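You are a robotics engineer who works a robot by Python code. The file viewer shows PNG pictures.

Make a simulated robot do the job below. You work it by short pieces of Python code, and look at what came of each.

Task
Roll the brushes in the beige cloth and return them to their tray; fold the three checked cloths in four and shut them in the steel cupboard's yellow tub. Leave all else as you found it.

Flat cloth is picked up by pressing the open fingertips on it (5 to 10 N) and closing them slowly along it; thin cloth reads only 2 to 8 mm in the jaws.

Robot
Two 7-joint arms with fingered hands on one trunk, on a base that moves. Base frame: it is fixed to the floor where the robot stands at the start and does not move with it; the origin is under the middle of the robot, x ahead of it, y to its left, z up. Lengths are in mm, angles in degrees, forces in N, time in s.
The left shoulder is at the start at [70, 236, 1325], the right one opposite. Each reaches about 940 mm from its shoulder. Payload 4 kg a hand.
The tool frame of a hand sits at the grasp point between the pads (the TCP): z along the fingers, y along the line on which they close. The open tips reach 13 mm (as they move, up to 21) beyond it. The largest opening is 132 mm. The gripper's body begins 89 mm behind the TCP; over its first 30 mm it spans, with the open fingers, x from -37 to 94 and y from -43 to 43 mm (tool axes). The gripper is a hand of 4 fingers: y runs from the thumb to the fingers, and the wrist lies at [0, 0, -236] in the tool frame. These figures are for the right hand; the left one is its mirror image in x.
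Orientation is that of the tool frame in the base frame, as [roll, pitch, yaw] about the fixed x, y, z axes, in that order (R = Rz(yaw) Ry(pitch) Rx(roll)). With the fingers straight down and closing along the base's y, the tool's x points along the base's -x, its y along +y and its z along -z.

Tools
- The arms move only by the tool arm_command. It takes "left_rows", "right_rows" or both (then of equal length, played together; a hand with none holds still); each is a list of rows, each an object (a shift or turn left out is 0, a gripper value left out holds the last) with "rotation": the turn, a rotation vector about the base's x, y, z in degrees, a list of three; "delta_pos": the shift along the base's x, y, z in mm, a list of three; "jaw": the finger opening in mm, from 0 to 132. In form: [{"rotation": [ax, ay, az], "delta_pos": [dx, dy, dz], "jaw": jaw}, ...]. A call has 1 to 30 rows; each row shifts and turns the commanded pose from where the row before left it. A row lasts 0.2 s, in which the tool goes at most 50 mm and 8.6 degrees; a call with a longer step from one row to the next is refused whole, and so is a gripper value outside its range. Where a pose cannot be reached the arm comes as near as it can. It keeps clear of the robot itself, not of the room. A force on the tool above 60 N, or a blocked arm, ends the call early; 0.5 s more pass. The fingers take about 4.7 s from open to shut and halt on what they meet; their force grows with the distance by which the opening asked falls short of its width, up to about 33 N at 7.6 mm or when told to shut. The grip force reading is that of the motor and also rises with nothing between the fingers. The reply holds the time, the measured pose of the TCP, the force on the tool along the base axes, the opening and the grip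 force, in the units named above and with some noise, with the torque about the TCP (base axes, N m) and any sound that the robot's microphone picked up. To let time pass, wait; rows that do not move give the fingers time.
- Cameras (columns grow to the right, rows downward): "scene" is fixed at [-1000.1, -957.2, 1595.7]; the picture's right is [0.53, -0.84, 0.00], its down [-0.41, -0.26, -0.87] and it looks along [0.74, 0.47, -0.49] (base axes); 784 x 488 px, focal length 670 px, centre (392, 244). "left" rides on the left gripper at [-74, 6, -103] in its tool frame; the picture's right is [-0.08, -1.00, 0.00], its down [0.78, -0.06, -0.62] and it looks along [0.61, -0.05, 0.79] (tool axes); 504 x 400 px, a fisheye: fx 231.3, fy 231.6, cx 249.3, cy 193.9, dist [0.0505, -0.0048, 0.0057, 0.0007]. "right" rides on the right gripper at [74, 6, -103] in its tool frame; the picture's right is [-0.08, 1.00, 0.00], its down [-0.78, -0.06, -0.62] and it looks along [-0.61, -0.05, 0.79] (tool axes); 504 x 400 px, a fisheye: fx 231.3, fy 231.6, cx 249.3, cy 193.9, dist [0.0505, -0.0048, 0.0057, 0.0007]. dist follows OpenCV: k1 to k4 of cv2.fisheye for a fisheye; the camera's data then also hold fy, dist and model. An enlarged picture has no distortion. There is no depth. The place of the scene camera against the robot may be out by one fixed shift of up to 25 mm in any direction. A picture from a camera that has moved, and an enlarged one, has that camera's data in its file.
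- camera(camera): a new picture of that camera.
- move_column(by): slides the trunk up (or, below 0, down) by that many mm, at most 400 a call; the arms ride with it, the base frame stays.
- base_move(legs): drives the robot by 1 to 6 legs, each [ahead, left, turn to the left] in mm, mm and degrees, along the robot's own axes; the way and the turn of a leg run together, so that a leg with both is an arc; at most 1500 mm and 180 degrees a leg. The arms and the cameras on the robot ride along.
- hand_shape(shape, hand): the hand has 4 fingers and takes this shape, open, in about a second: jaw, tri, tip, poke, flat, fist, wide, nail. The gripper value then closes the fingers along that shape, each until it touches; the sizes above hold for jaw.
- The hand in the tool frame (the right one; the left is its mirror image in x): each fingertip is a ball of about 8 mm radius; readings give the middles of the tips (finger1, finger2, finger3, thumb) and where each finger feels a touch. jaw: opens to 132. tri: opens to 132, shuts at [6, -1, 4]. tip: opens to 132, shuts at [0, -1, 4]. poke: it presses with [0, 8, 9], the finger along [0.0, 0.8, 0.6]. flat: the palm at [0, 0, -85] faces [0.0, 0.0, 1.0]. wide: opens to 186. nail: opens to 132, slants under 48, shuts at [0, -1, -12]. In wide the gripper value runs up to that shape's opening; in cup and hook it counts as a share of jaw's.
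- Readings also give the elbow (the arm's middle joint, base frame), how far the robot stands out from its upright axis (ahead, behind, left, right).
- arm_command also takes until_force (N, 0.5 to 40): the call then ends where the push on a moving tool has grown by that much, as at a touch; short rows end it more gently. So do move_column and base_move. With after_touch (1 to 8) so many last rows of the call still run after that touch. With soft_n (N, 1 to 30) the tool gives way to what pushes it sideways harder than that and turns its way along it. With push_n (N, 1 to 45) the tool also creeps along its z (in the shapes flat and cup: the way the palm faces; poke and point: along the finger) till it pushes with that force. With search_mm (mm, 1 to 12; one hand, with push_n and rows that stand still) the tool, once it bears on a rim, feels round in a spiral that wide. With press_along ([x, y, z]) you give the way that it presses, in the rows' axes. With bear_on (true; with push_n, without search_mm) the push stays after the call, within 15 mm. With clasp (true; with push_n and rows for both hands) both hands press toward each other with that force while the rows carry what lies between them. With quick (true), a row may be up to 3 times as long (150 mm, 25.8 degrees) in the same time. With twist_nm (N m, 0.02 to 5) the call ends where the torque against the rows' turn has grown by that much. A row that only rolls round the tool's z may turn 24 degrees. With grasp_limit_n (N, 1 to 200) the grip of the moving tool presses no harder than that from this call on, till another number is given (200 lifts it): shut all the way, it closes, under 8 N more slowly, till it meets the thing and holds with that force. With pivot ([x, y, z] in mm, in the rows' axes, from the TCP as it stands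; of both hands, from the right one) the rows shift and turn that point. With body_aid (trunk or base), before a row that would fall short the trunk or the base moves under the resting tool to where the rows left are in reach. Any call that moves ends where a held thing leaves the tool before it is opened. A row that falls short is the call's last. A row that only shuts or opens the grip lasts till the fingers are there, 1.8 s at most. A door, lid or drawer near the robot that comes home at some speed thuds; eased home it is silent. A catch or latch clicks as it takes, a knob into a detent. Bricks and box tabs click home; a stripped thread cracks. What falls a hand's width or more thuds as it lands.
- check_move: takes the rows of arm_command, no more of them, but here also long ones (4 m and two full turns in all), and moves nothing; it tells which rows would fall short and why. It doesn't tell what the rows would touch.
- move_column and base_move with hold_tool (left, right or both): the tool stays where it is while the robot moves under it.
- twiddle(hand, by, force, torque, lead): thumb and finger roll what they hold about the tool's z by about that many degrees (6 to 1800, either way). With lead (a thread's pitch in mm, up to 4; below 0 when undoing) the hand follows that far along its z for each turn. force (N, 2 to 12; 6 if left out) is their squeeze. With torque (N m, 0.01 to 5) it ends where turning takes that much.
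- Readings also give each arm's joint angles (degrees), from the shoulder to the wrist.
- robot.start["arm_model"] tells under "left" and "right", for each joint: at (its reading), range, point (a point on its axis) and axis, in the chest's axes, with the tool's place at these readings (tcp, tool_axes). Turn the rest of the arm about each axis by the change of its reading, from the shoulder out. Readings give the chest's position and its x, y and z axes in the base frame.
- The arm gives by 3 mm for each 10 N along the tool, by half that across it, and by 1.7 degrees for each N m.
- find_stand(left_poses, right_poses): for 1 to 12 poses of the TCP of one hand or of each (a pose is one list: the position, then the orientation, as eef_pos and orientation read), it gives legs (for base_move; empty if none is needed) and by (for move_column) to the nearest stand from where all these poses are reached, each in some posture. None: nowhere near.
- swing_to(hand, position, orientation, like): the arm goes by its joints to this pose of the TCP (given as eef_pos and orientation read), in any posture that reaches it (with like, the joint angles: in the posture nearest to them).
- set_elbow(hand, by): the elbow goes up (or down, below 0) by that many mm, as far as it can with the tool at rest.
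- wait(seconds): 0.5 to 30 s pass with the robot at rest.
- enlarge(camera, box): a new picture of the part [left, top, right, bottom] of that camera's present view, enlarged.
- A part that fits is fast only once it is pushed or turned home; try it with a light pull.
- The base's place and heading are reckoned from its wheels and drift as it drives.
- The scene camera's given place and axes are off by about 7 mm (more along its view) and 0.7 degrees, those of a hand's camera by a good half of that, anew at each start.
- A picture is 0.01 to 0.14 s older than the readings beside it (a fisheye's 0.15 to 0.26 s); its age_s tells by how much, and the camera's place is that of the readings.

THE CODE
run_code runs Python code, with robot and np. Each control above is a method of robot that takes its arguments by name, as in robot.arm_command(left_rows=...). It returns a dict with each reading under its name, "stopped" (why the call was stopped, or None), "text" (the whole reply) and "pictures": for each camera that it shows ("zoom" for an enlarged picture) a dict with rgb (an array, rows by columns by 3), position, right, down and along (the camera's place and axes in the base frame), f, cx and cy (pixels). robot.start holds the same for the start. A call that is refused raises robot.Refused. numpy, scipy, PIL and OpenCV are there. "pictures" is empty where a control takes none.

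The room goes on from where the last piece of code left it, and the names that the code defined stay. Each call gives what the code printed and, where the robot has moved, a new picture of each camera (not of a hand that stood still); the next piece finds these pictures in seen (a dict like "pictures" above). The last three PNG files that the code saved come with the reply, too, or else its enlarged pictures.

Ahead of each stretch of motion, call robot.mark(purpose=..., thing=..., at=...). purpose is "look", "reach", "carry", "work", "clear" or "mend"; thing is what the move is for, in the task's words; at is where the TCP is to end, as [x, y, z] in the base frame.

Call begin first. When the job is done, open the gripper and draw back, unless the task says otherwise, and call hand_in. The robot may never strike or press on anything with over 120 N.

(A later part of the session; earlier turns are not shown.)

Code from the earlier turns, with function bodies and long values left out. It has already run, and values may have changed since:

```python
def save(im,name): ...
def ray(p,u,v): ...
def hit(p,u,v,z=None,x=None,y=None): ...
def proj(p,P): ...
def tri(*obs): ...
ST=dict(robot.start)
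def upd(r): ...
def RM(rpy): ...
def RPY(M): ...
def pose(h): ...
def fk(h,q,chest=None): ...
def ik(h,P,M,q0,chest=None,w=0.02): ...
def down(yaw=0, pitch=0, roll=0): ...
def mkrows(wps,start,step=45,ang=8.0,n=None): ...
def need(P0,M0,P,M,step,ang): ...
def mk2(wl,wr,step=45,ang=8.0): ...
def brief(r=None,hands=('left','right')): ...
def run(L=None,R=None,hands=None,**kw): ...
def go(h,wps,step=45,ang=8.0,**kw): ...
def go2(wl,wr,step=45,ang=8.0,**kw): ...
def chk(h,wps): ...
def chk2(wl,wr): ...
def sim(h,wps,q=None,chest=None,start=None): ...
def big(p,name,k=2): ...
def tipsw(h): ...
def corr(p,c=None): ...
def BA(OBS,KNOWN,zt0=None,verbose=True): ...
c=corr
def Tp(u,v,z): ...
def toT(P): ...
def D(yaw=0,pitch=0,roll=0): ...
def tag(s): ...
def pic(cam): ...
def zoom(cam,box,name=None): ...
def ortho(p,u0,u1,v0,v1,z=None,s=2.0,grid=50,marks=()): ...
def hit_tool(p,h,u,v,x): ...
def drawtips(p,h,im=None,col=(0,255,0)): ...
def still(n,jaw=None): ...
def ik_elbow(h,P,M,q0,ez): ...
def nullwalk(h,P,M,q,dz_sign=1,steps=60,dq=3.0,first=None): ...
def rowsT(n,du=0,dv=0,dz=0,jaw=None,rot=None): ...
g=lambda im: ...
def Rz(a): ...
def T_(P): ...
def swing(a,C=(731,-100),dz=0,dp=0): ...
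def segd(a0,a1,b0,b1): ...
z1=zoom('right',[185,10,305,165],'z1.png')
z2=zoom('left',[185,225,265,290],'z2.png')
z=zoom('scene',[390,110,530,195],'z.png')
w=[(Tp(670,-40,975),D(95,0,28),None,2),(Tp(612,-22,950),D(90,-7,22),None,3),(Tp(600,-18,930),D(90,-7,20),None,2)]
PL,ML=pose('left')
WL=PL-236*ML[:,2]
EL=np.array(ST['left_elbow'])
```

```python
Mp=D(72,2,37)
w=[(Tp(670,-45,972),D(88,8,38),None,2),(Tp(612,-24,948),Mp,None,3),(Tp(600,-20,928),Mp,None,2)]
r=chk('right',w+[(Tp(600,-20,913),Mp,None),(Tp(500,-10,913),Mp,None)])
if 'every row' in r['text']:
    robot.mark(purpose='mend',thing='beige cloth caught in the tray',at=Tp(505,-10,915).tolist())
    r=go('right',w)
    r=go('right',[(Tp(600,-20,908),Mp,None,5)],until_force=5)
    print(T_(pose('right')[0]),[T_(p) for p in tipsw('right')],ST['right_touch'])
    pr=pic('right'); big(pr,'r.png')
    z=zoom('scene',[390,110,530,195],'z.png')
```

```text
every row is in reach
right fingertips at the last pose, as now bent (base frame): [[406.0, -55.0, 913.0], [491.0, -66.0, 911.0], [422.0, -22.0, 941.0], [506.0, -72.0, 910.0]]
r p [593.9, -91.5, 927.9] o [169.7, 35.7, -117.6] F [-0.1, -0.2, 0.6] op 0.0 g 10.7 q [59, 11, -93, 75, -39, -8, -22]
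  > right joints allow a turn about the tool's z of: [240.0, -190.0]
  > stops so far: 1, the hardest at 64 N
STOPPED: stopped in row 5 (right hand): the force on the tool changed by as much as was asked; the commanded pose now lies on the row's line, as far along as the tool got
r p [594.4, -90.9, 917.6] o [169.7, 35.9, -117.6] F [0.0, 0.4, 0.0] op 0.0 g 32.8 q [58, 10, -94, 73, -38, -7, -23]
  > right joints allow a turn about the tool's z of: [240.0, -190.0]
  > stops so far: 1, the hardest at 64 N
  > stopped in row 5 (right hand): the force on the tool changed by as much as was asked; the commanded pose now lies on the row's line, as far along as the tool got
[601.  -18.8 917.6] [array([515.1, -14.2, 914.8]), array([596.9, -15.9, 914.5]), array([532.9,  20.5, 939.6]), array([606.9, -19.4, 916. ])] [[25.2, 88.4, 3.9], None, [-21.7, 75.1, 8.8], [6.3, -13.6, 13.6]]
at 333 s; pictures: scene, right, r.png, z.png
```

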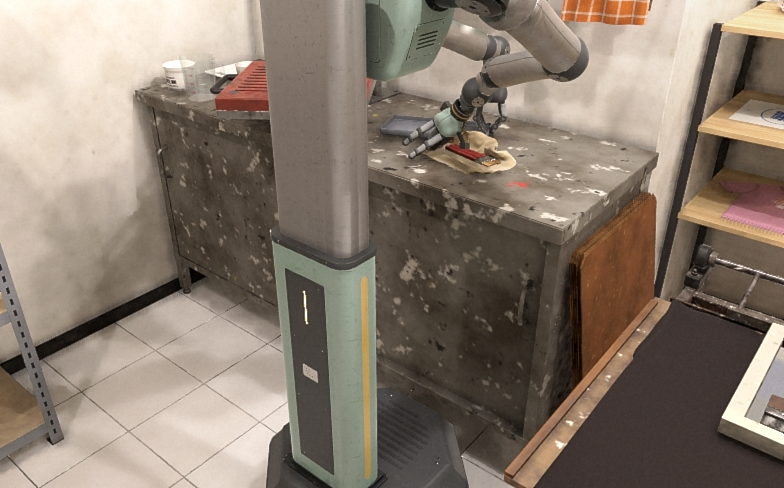

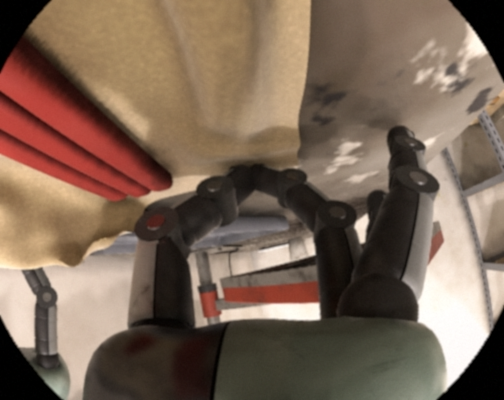

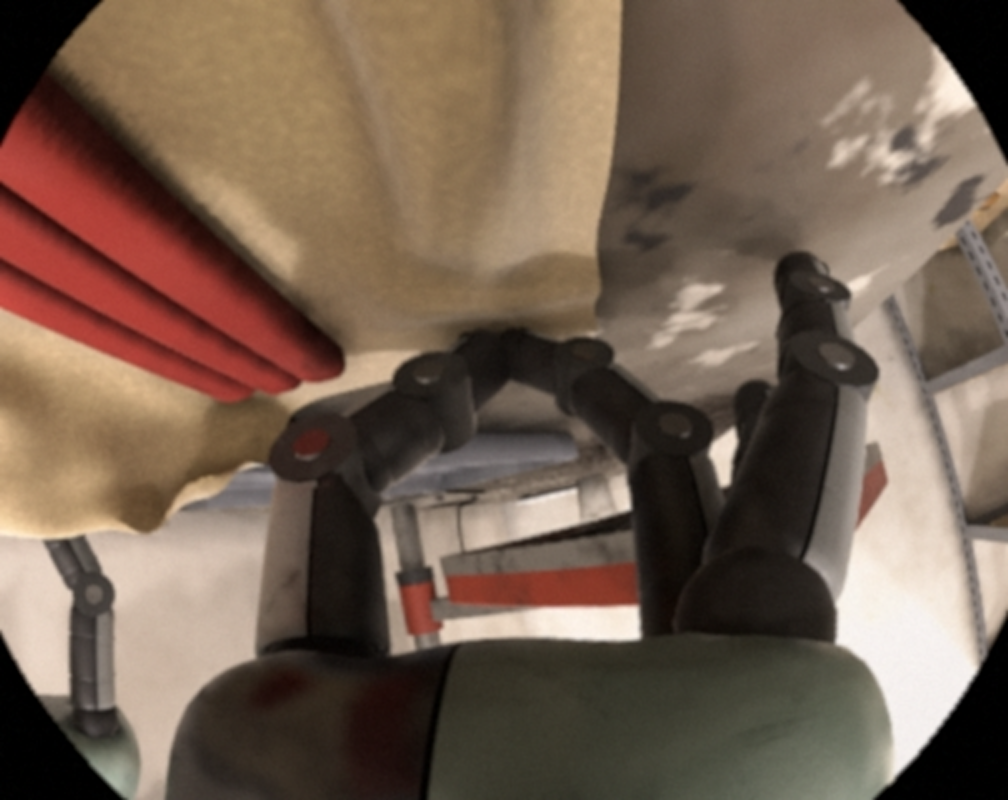

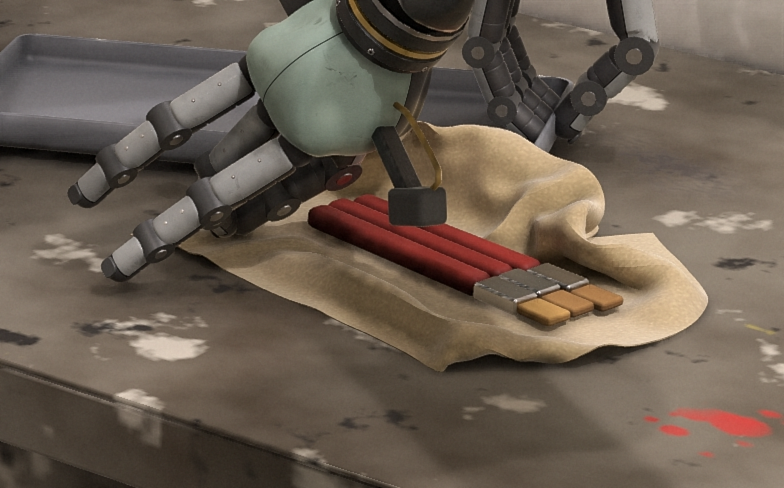

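```python
P,M=pose('right')
rows=mkrows([(P,D(72,-1,37),None,3),(Tp(505,-8,P[2]),D(72,-1,37),None,10)],(P,M))
r=run(R=rows,push_n=12,press_along=[0,0,-1]); brief(None,['left'])
print(T_(pose('right')[0]),[T_(p) for p in tipsw('right')])
z2=zoom('left',[170,225,300,330],'z2.png')
z=zoom('scene',[390,110,530,195],'z.png')
pr=pic('right'); big(pr,'r.png')
```

```text
r p [503.5, -68.7, 915.5] o [166.1, 35.0, -119.4] F [4.4, -0.9, 12.7] op 0.0 g 32.9 q [53, 13, -94, 87, -38, -17, -18]
  > right joints allow a turn about the tool's z of: [240.0, -190.0]
  > stops so far: 1, the hardest at 64 N
l p [791.5, -175.7, 925.8] o [178.3, -0.7, -164.0] F [-0.5, 0.2, -1.0] op 1.5 g 32.7 q [57, -12, -5, 16, 14, -76, 112]
[508.1  -7.7 915.5] [array([427.2,  -3.5, 914.8]), array([503.2,  -4. , 912.1]), array([441.7,  30.2, 941.4]), array([512.8,  -8.4, 913.9])]
at 336 s; pictures: scene, right, z2.png, z.png, r.png
```

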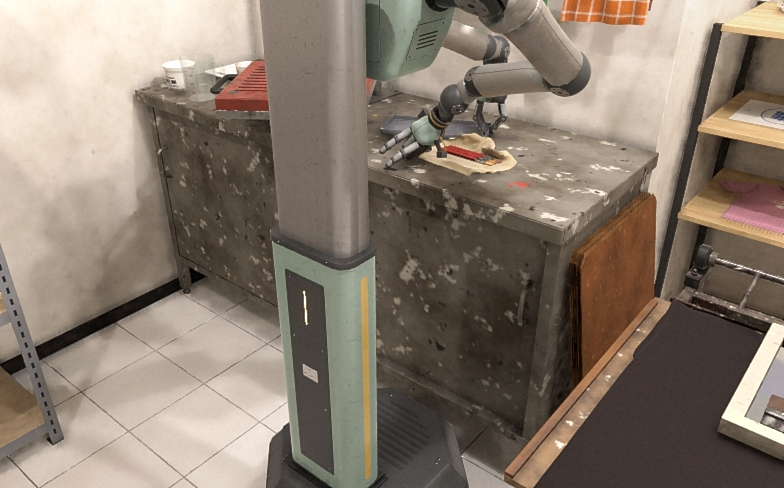

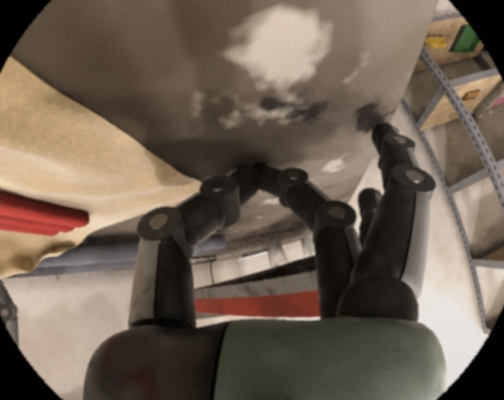

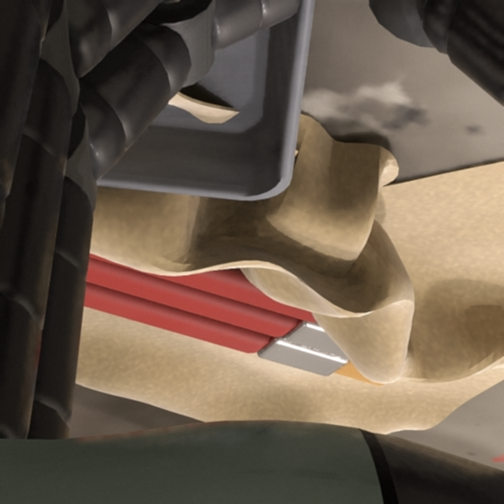

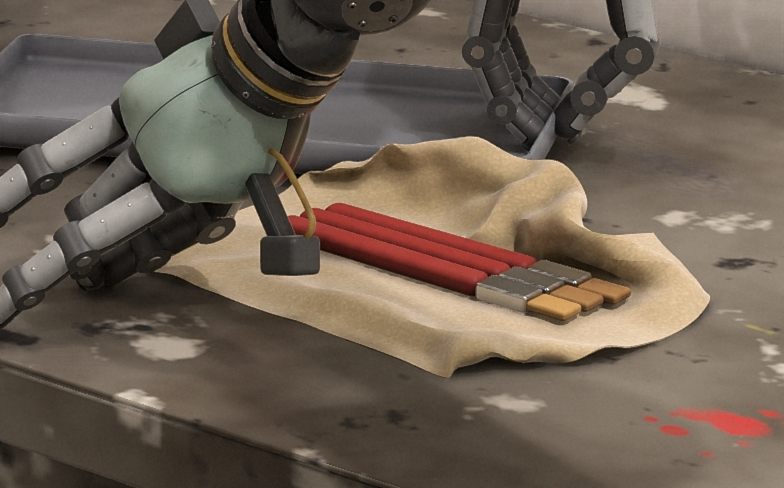

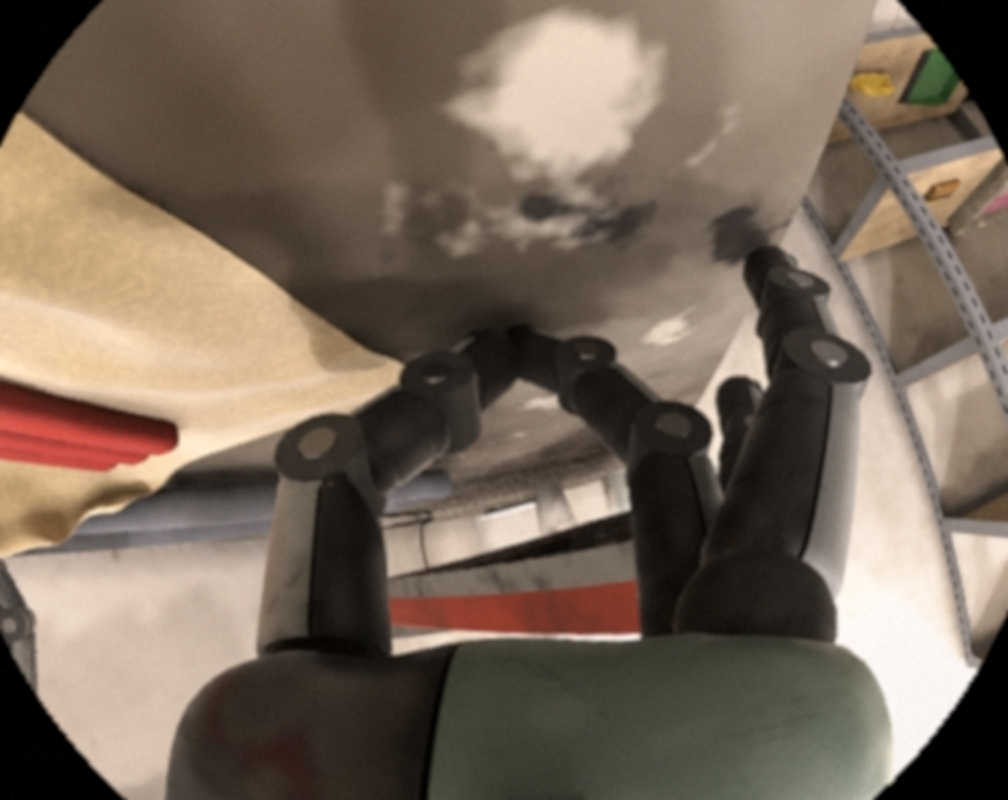

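```python
w=[(Tp(530,-25,945),D(75,-1,37),44,2),(Tp(620,-62,970),D(82,0,35),44,4),(Tp(678,-75,962),D(86,0,29),44,4)]
r=chk('right',w+[(Tp(685,-72,920),D(86,0,22),44)])
if 'every row' in r['text']:
    robot.mark(purpose='mend',thing='beige cloth caught in the tray',at=Tp(682,-75,922).tolist())
    r=go('right',w)
    print(T_(pose('right')[0]),[T_(p) for p in tipsw('right')])
    z1=zoom('right',[130,40,330,210],'z1.png')
    z=zoom('scene',[420,115,520,178],'z.png')
    pr=pic('right'); save(ortho(pr,560,780,-200,40,z=915,s=3,marks=[T_(p) for p in tipsw('right')]),'o.png')
```

```text
every row is in reach
right fingertips at the last pose, as now bent (base frame): [[587.0, -160.0, 904.0], [662.0, -152.0, 909.0], [596.0, -118.0, 920.0], [672.0, -155.0, 912.0]]
r p [660.3, -156.4, 955.8] o [177.2, 28.2, -101.5] F [-0.1, -0.3, -0.4] op 45.0 g 0.1 q [69, 7, -95, 62, -51, 3, -35]
  > right joints allow a turn about the tool's z of: [260.0, -180.0]
  > stops so far: 1, the hardest at 64 N
[674.3 -75.9 955.8] [array([571.2, -96.2, 959.7]), array([644.9, -71.7, 952.2]), array([574.2, -55.8, 981.6]), array([706.6, -76. , 951.4])]
at 338 s; pictures: scene, right, z1.png, z.png, o.png
```

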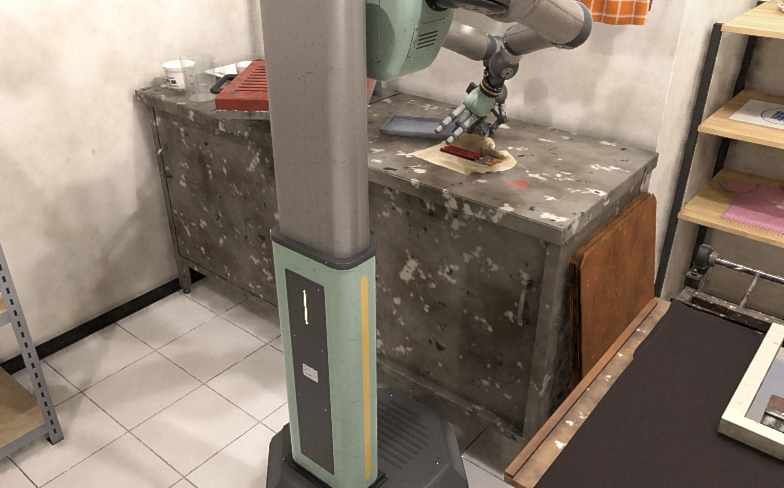

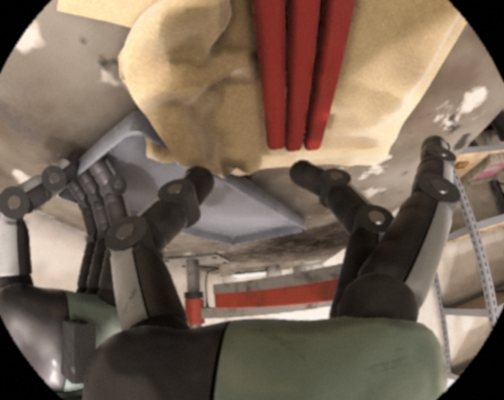

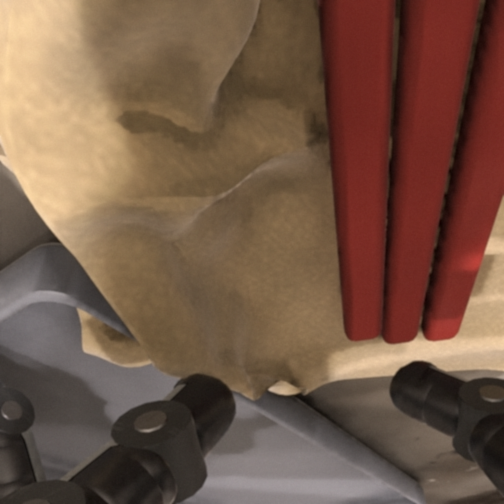

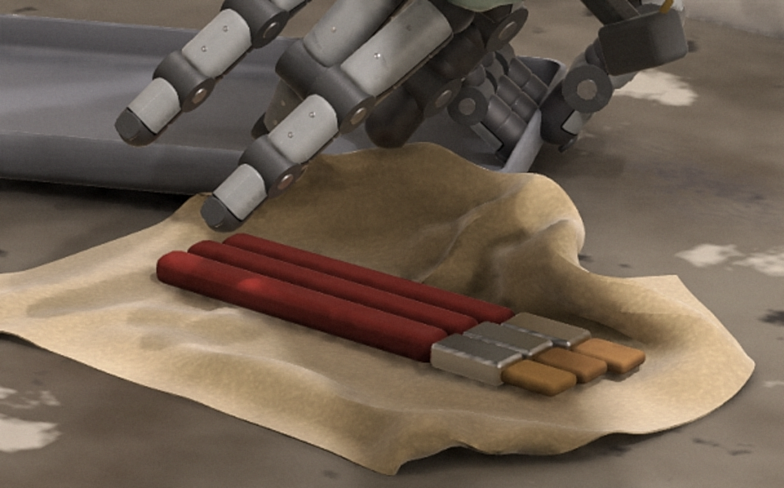

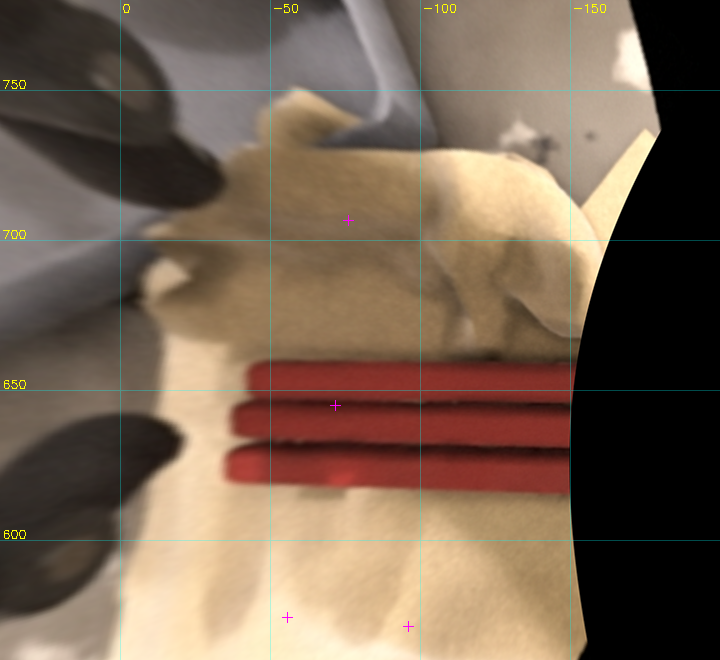

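```python
z2=zoom('left',[170,225,300,330],'z2.png')
def poly(pts,n=40):
    pts=np.array(pts,float);t=np.linspace(0,len(pts)-1,n)
    return np.stack([np.interp(t,range(len(pts)),pts[:,i]) for i in (0,1)],1)
def match(pa,A,pb,B):
    ca,cb=c(pa),c(pb)
    for a in A:
        best=min(((tri((ca,*a),(cb,*b)),b) for b in poly(B,120)),key=lambda x:x[0][1][0])
        print(a,T_(best[0][0]),best[0][1],best[1].round())
match(z2,[(92,250),(130,265),(180,275),(220,268),(260,265)],z1,[(0,150),(60,240),(150,360),(260,398)])
print('rim',T_(tri((c(z2),283,192),(c(z1),52,294))[0]))
```

```text
(92, 250) [709.2 -78.8 940.6] [0.0, 0.0] [174. 368.]
(130, 265) [711.8 -87.2 942.9] [0.1, 0.1] [152. 361.]
(180, 275) [712.2 -98.5 942.4] [0.1, 0.1] [131. 335.]
(220, 268) [ 714.  -107.2  939.1] [0.1, 0.1] [106. 302.]
(260, 265) [ 715.4 -116.4  936.5] [0.1, 0.1] [ 79. 265.]
rim [ 732.  -108.8  930.9]
at 338 s; pictures: z2.png
```

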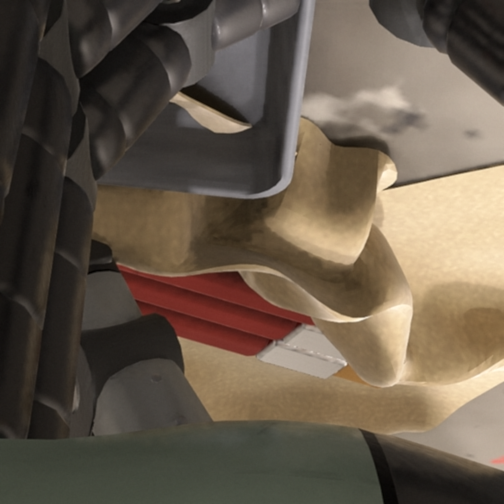

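```python
def thumb_at(P,M,op): return P-M@np.array([0,-(op/2+9.5),4.5])
Mh=D(72,9,30)
w=[(thumb_at(Tp(716,-76,956),Mh,36),Mh,36,3),(thumb_at(Tp(724,-77,950),Mh,30),Mh,30,2),(thumb_at(Tp(723,-77,941),Mh,26),Mh,26,2),
   (thumb_at(Tp(700,-74,938),Mh,22),Mh,22,4),(thumb_at(Tp(696,-74,925),Mh,18),Mh,18,3)]
r=chk('right',w)
for P,M,*_ in w:
    W=P-236*M[:,2]
    print(T_(P),'idle1',T_(P+M@np.array([23,103,-13])),'hand-forearm',segd(P-90*M[:,2],W,EL,WL).round(),'hand-hand',segd(P-60*M[:,2],W,PL-60*ML[:,2],WL).round())
if 'every row' in r['text']:
    r=go('right',w,until_force=7)
    print(T_(pose('right')[0]),[T_(p) for p in tipsw('right')])
    z1=zoom('right',[150,90,350,250],'z1.png')
    z2=zoom('left',[150,205,300,330],'z2.png')
```

```text
every row is in reach
right fingertips at the last pose, as now bent (base frame): [[559.0, -137.0, 927.0], [637.0, -139.0, 924.0], [574.0, -101.0, 951.0], [693.0, -163.0, 926.0]]
[688.9 -70.9 960. ] idle1 [582.6 -68.8 959.6] hand-forearm 135.0 hand-hand 130.0
[699.8 -72.7 953.9] idle1 [593.5 -70.6 953.5] hand-forearm 136.0 hand-hand 120.0
[700.7 -73.2 944.9] idle1 [594.4 -71.1 944.5] hand-forearm 141.0 hand-hand 119.0
[679.6 -70.8 941.9] idle1 [573.3 -68.6 941.5] hand-forearm 147.0 hand-hand 139.0
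[677.6 -71.3 928.9] idle1 [571.3 -69.2 928.5] hand-forearm 155.0 hand-hand 141.0
STOPPED: stopped in row 11 (right hand): the force on the tool changed by as much as was asked; the commanded pose now lies on the row's line, as far along as the tool got
r p [678.4, -155.3, 942.3] o [-179.7, 31.4, -112.5] F [5.9, 0.5, -0.4] op 20.8 g 0.0 q [65, 11, -92, 67, -44, -7, -28]
  > right joints allow a turn about the tool's z of: [260.0, -180.0]
  > stops so far: 1, the hardest at 64 N
  > stopped in row 11 (right hand): the force on the tool changed by as much as was asked; the commanded pose now lies on the row's line, as far along as the tool got
[692.1 -72.7 942.3] [array([588.4, -68.8, 938.5]), array([675.7, -65.5, 937.6]), array([600.6, -31.2, 961.8]), array([714.9, -76.7, 937.7])]
at 341 s; pictures: scene, right, left, z1.png, z2.png
```

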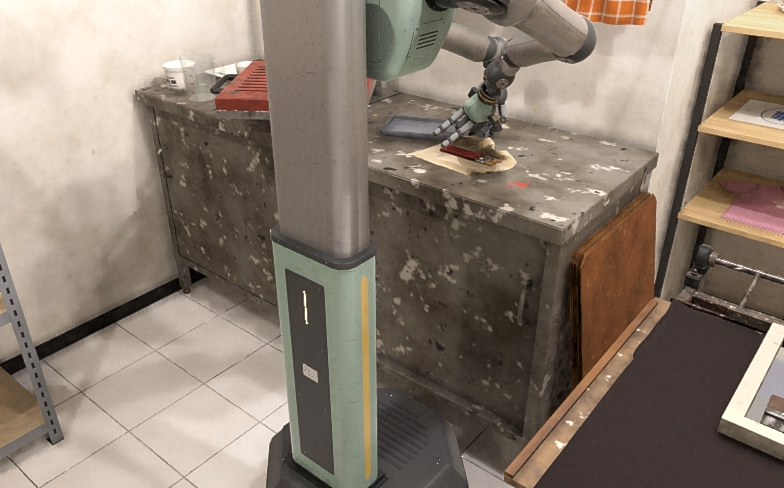

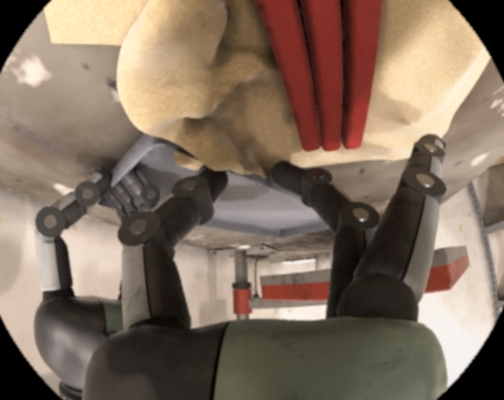

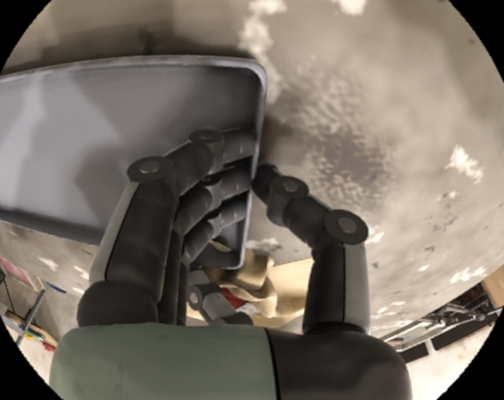

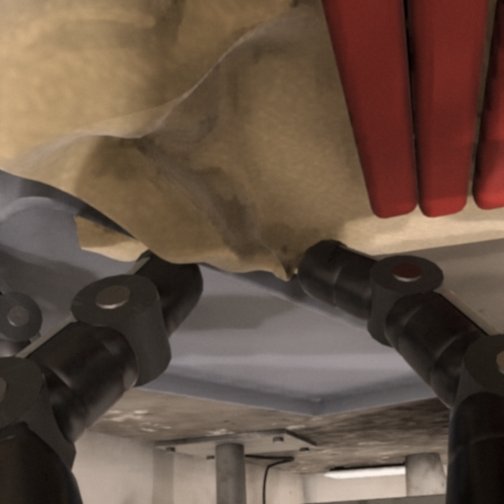

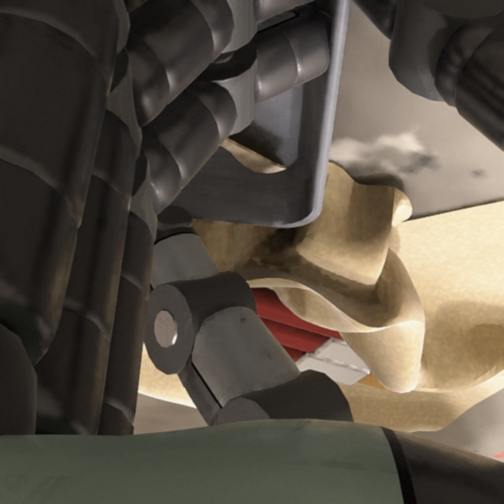

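```python
w=[(Tp(692,-72.5,946.5),Mh,22,1),(Tp(678,-71,945),Mh,22,3),(Tp(676,-71,929),Mh,18,3)]
r=go('right',w,until_force=7)
print(T_(pose('right')[0]),[T_(p) for p in tipsw('right')])
z1=zoom('right',[150,90,350,250],'z1.png')
z2=zoom('left',[150,205,300,330],'z2.png')
```

```text
r p [660.0, -151.5, 928.8] o [179.1, 31.2, -112.7] F [0.2, -0.3, 0.3] op 18.5 g 0.1 q [63, 11, -93, 68, -43, -8, -28]
  > right joints allow a turn about the tool's z of: [260.0, -180.0]
  > stops so far: 1, the hardest at 64 N
[673.4 -71.1 928.8] [array([569.2, -68.2, 927.2]), array([657.5, -64.3, 924.5]), array([578.3, -31.2, 952.8]), array([691.8, -74.5, 925.8])]
at 343 s; pictures: scene, right, z1.png, z2.png
```

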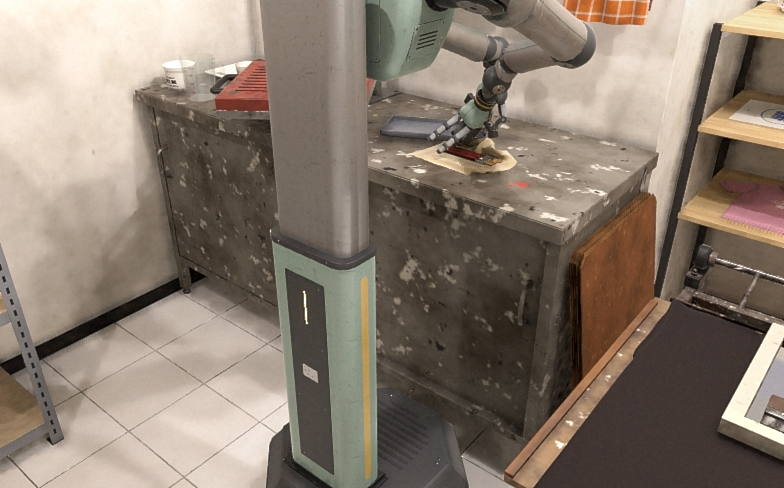

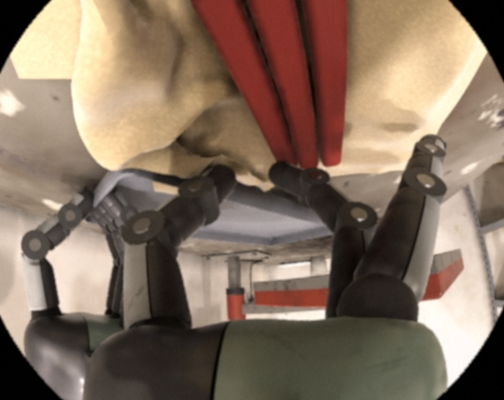

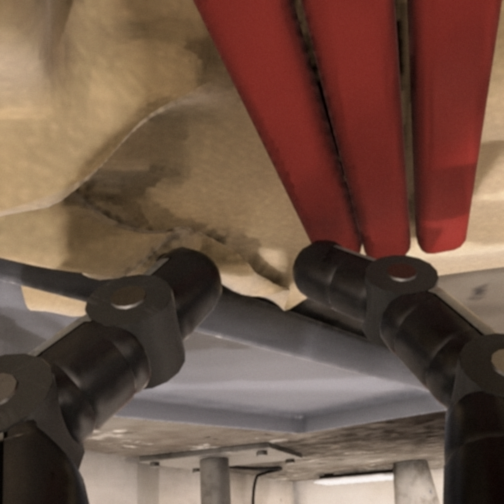

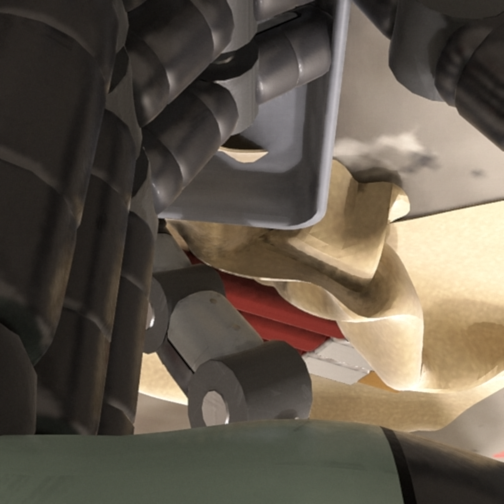

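```python
Mq=D(80,4,22)
r=go('right',[(Tp(683,-74,929),Mq,17,3),(Tp(683,-74,914),Mq,17,4)],until_force=4)
print(T_(pose('right')[0]),[T_(p) for p in tipsw('right')],ST['right_touch'])
P,M=pose('right')
rows=still(2)+rowsT(8,du=-42,dv=10)
r=run(R=rows,push_n=7,press_along=[0,0,-1]); brief(None,['left'])
print(T_(pose('right')[0]),[T_(p) for p in tipsw('right')],ST['right_touch'])
pr=pic('right'); big(pr,'r.png')
z2=zoom('left',[150,205,300,330],'z2.png')
z=zoom('scene',[420,115,520,178],'z.png')
```

```text
STOPPED: stopped in row 7 (right hand): the force on the tool changed by as much as was asked; the commanded pose now lies on the row's line, as far along as the tool got
r p [669.5, -154.2, 919.7] o [-179.8, 22.3, -106.1] F [-1.7, -0.6, 0.2] op 17.0 g 0.0 q [67, 2, -96, 56, -51, -4, -32]
  > right joints allow a turn about the tool's z of: [270.0, -180.0]
  > stops so far: 1, the hardest at 64 N
  > stopped in row 7 (right hand): the force on the tool changed by as much as was asked; the commanded pose now lies on the row's line, as far along as the tool got
[683.2 -72.7 919.7] [array([579.3, -80.9, 920.3]), array([666.6, -68.3, 914.8]), array([584.5, -39.7, 939.6]), array([701.3, -74.7, 916.9])] [None, None, None, [-2.2, -33.9, -7.1]]
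r p [631.4, -139.2, 918.3] o [-179.2, 22.4, -106.2] F [2.6, -0.6, 7.1] op 16.0 g 0.0 q [65, 5, -96, 66, -51, -11, -27]
  > right joints allow a turn about the tool's z of: [260.0, -180.0]
  > stops so far: 1, the hardest at 64 N
l p [790.2, -176.7, 923.8] o [178.3, -0.7, -164.0] F [-0.9, -0.3, -1.0] op 2.0 g 32.9 q [57, -12, -5, 17, 15, -76, 112]
[643.6 -62.3 918.3] [array([539.6, -70. , 917.9]), array([627. , -57.9, 913.3]), array([544.9, -28.8, 937.2]), array([661.8, -64.5, 914.8])] [None, None, None, [5.2, -21.1, 15.5]]
at 348 s; pictures: scene, right, r.png, z2.png, z.png
```

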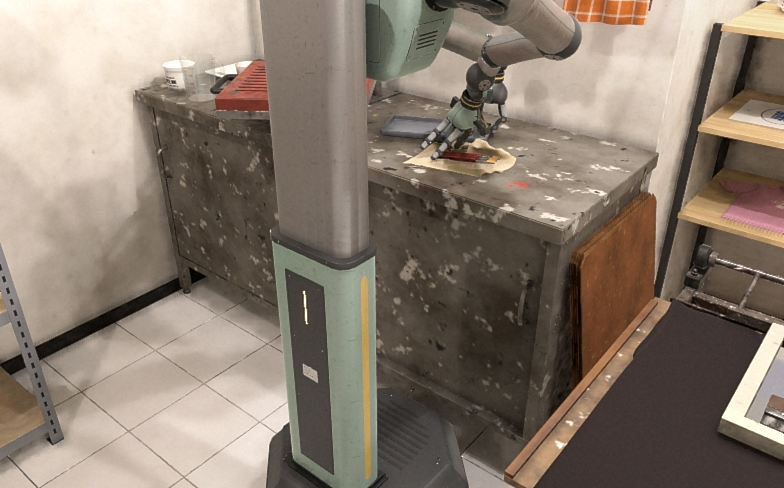

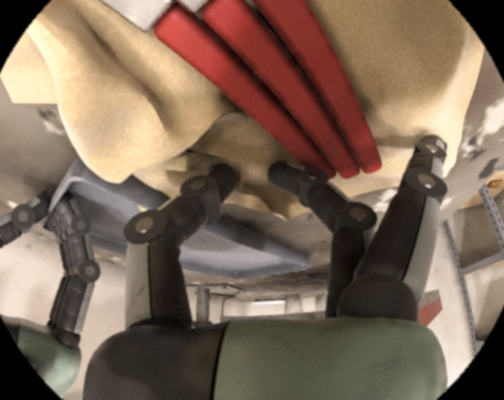

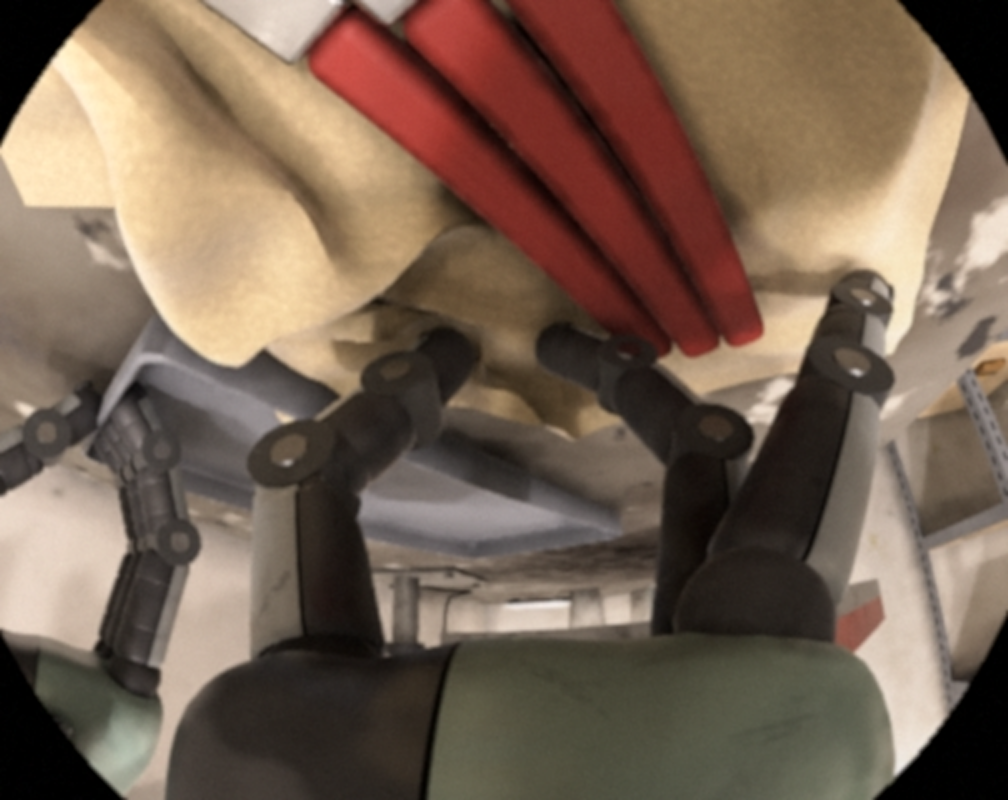

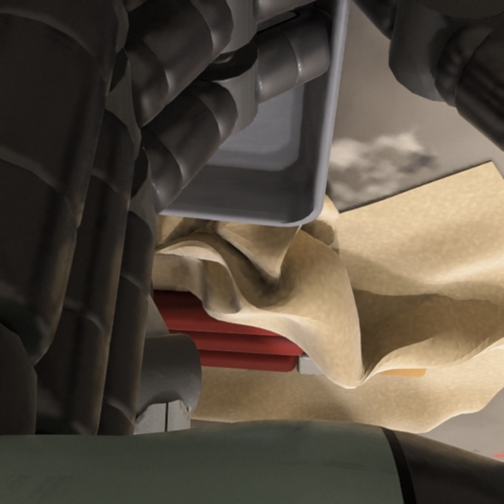

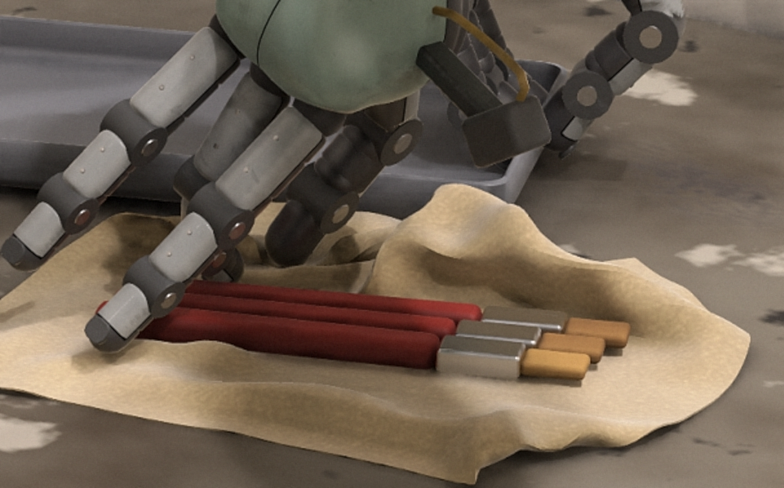

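```python
z1=zoom('right',[100,150,220,260],'z1.png')
z2=zoom('left',[60,170,220,330],'z2.png')
save(ortho(pr,520,780,-220,60,z=908,s=3,marks=[T_(p) for p in tipsw('right')]),'o.png')
```

```text
at 348 s; pictures: z1.png, z2.png, o.png
```

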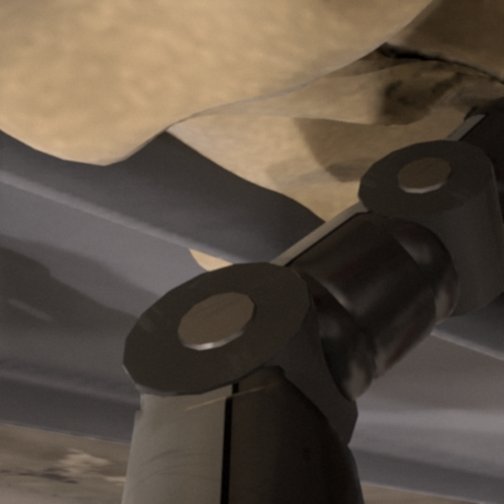

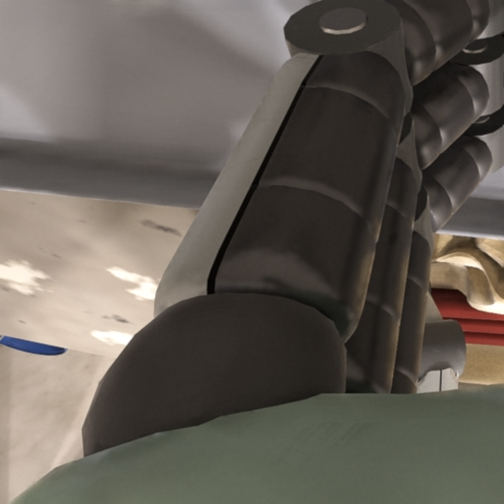

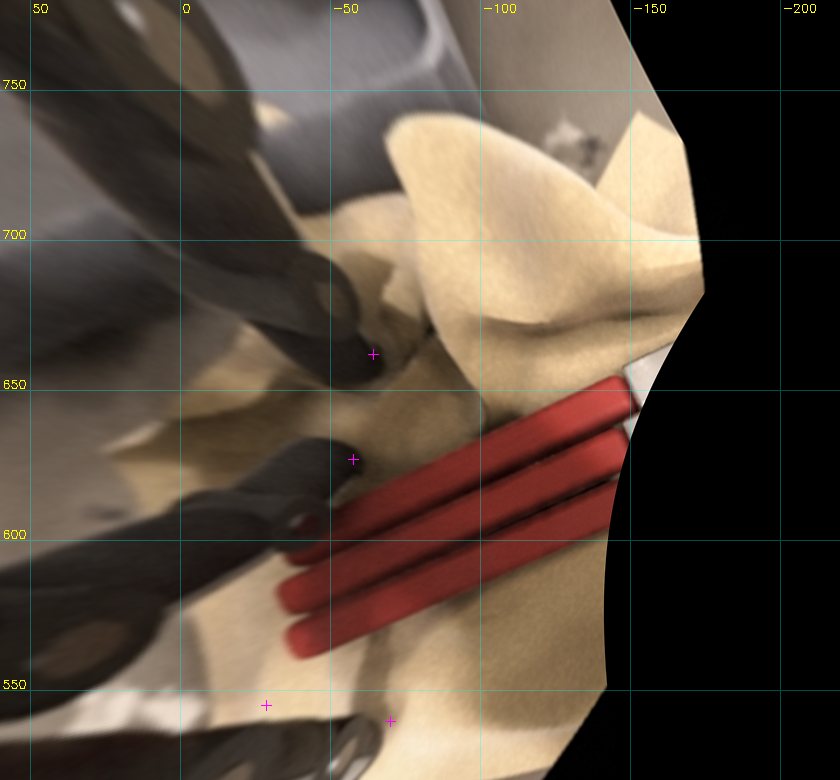

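```python
Mq=D(84,3,21)
r=go('right',[(Tp(648,-60,931),Mq,30,2),(Tp(655,-58,930),Mq,42,3),(Tp(655,-58,921),Mq,42,2)])
r=run(R=still(4),push_n=9,press_along=[0,0,-1])
print(T_(pose('right')[0]),[T_(p) for p in tipsw('right')],ST['right_touch'])
pr=pic('right'); big(pr,'r0.png')
```

```text
r p [640.2, -136.6, 917.4] o [-179.3, 21.1, -102.1] F [-0.1, 0.9, 2.0] op 42.5 g 0.1 q [67, 2, -97, 60, -52, -7, -31]
  > right joints allow a turn about the tool's z of: [260.0, -180.0]
  > stops so far: 1, the hardest at 64 N
r p [640.3, -136.6, 917.2] o [-179.4, 21.2, -102.1] F [-1.2, 0.0, 9.2] op 42.8 g 0.1 q [66, 2, -97, 60, -52, -6, -32]
  > right joints allow a turn about the tool's z of: [260.0, -180.0]
  > stops so far: 1, the hardest at 64 N
[652.1 -58.7 917.2] [array([549. , -73.9, 917.6]), array([623.7, -54. , 912.1]), array([551.4, -32. , 936.1]), array([683.3, -61.3, 914.5])] [None, [5.3, 28.5, 14.7], None, [6.1, -34.2, 13.7]]
at 351 s; pictures: scene, right, r0.png
```

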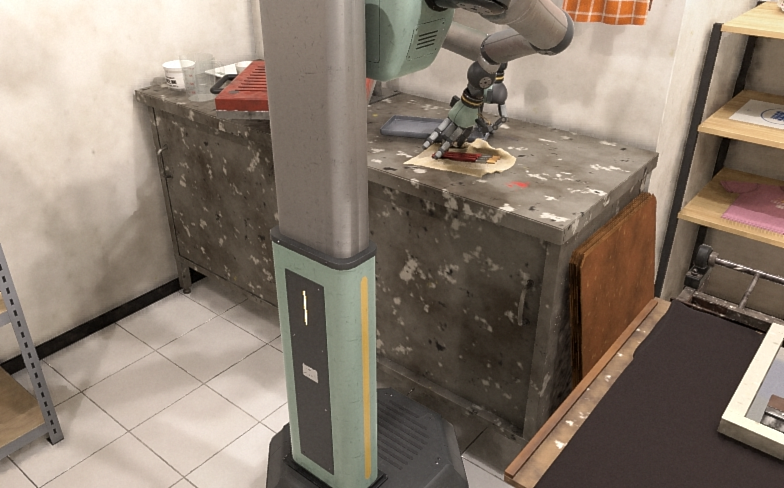

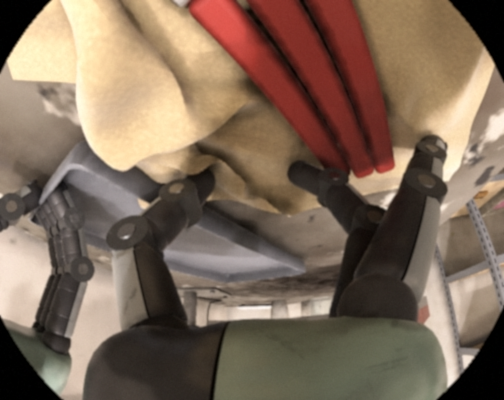

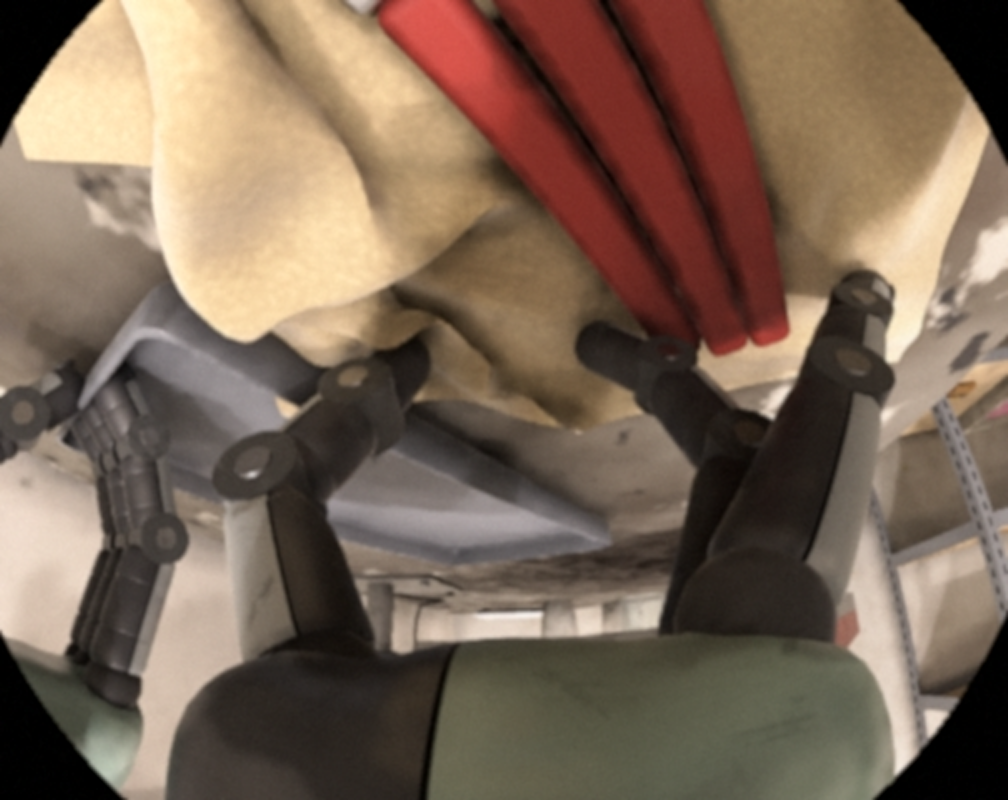

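```python
rows=[{"delta_pos":[0,0,0],"rotation":[0,0,0],"jaw":j} for j in (37,32,27,22,17,12,7,0,0,0,0)]
r=run(R=rows,push_n=9,press_along=[0,0,-1])
print(T_(pose('right')[0]),[T_(p) for p in tipsw('right')],ST.get('right_touch'))
P,M=pose('right')
r=go('right',[(Tp(652,-58,928),D(84,-6,23),None,2),(Tp(625,-58,930),D(84,-6,25),None,6)],until_force=4)
print(T_(pose('right')[0]),[T_(p) for p in tipsw('right')]); brief(None,['left'])
pr=pic('right'); big(pr,'r.png')
z=zoom('scene',[420,115,520,178],'z.png')
```

```text
r p [640.4, -137.0, 914.9] o [180.0, 21.0, -102.4] F [0.8, -0.2, 8.6] op 8.0 g 33.5 q [66, 1, -97, 59, -52, -6, -32]
  > right joints allow a turn about the tool's z of: [260.0, -180.0]
  > stops so far: 1, the hardest at 64 N
[652.2 -59.1 914.9] [array([559. , -73.2, 909.6]), array([647.6, -58.3, 912.9]), array([569.2, -29.1, 922. ]), array([659. , -59.4, 914.7])] [None, [5.3, 28.5, 14.7], None, [6.1, -34.2, 13.7]]
STOPPED: stopped in row 2 (right hand): the held thing left the tool; the commanded pose is now the measured one
r p [640.9, -135.3, 923.1] o [172.4, 21.8, -105.3] F [-0.1, 0.2, 0.2] op 0.0 g 0.2 q [67, -2, -96, 50, -57, 4, -34]
  > right joints allow a turn about the tool's z of: [260.0, -180.0]
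  > stops so far: 1, the hardest at 64 N
  > stopped in row 2 (right hand): the held thing left the tool; the commanded pose is now the measured one
[652.5 -57.3 923.1] [array([549.9, -72.6, 937.5]), array([646.7, -55.5, 919.3]), array([555.1, -30.6, 954.5]), array([662.1, -56.9, 920.2])]
l p [790.7, -176.7, 923.9] o [178.3, -0.7, -164.0] F [-0.5, 0.2, -0.9] op 1.8 g 32.7 q [57, -12, -5, 17, 15, -76, 111]
at 357 s; pictures: scene, right, r.png, z.png
```

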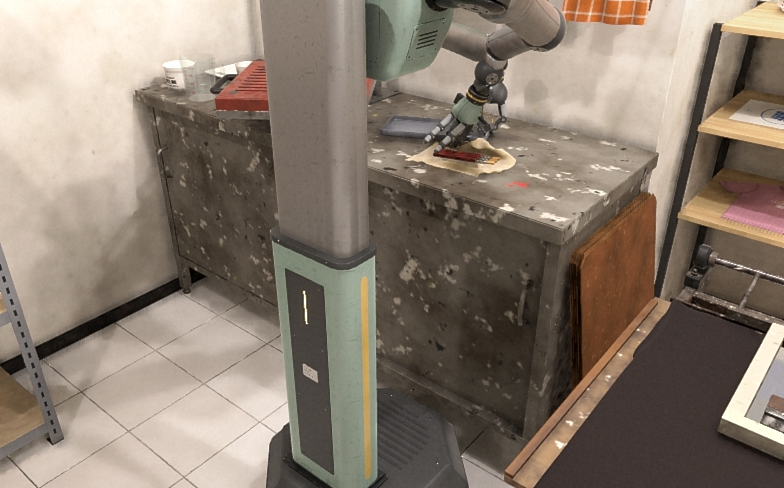

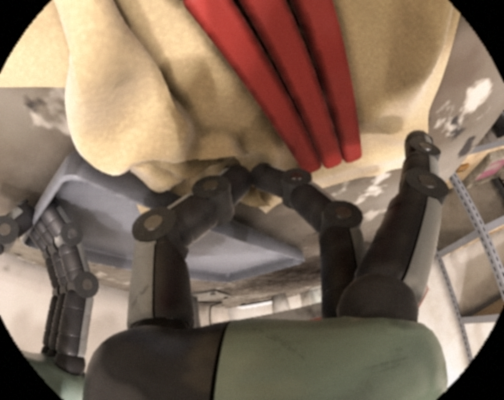

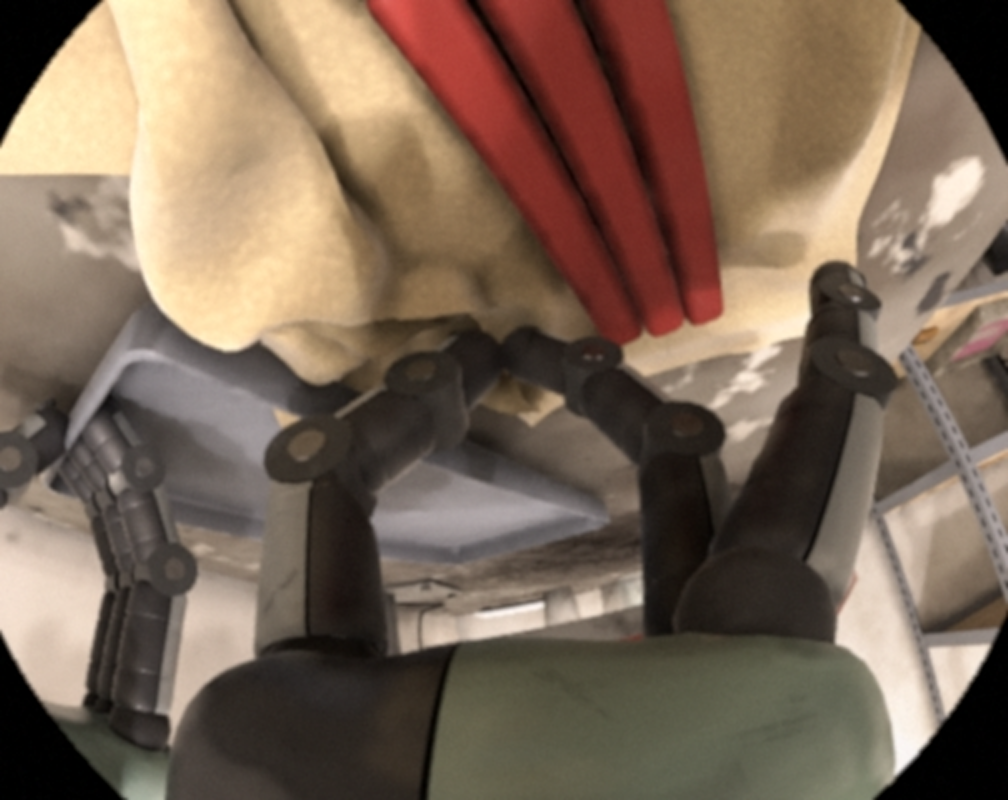

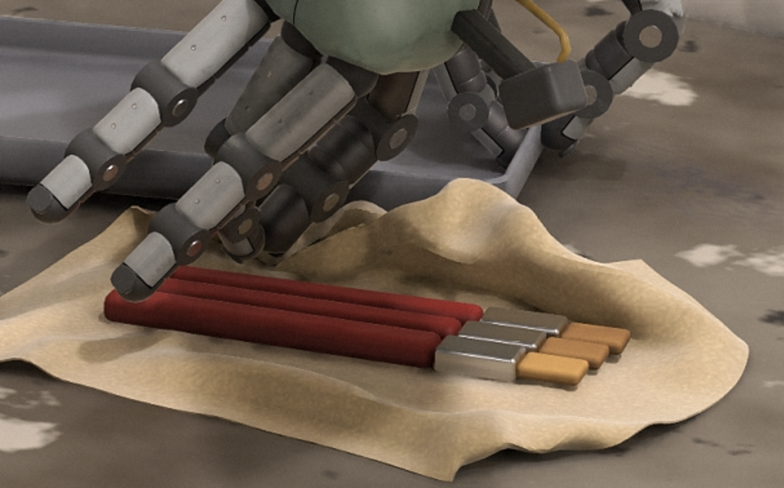

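```python
z1=zoom('right',[110,140,310,250],'z1.png')
save(ortho(pr,520,780,-220,60,z=908,s=3,marks=[T_(p) for p in tipsw('right')]),'o.png')
z=zoom('scene',[370,100,530,200],'z.png')
```

```text
at 357 s; pictures: z1.png, o.png, z.png
```

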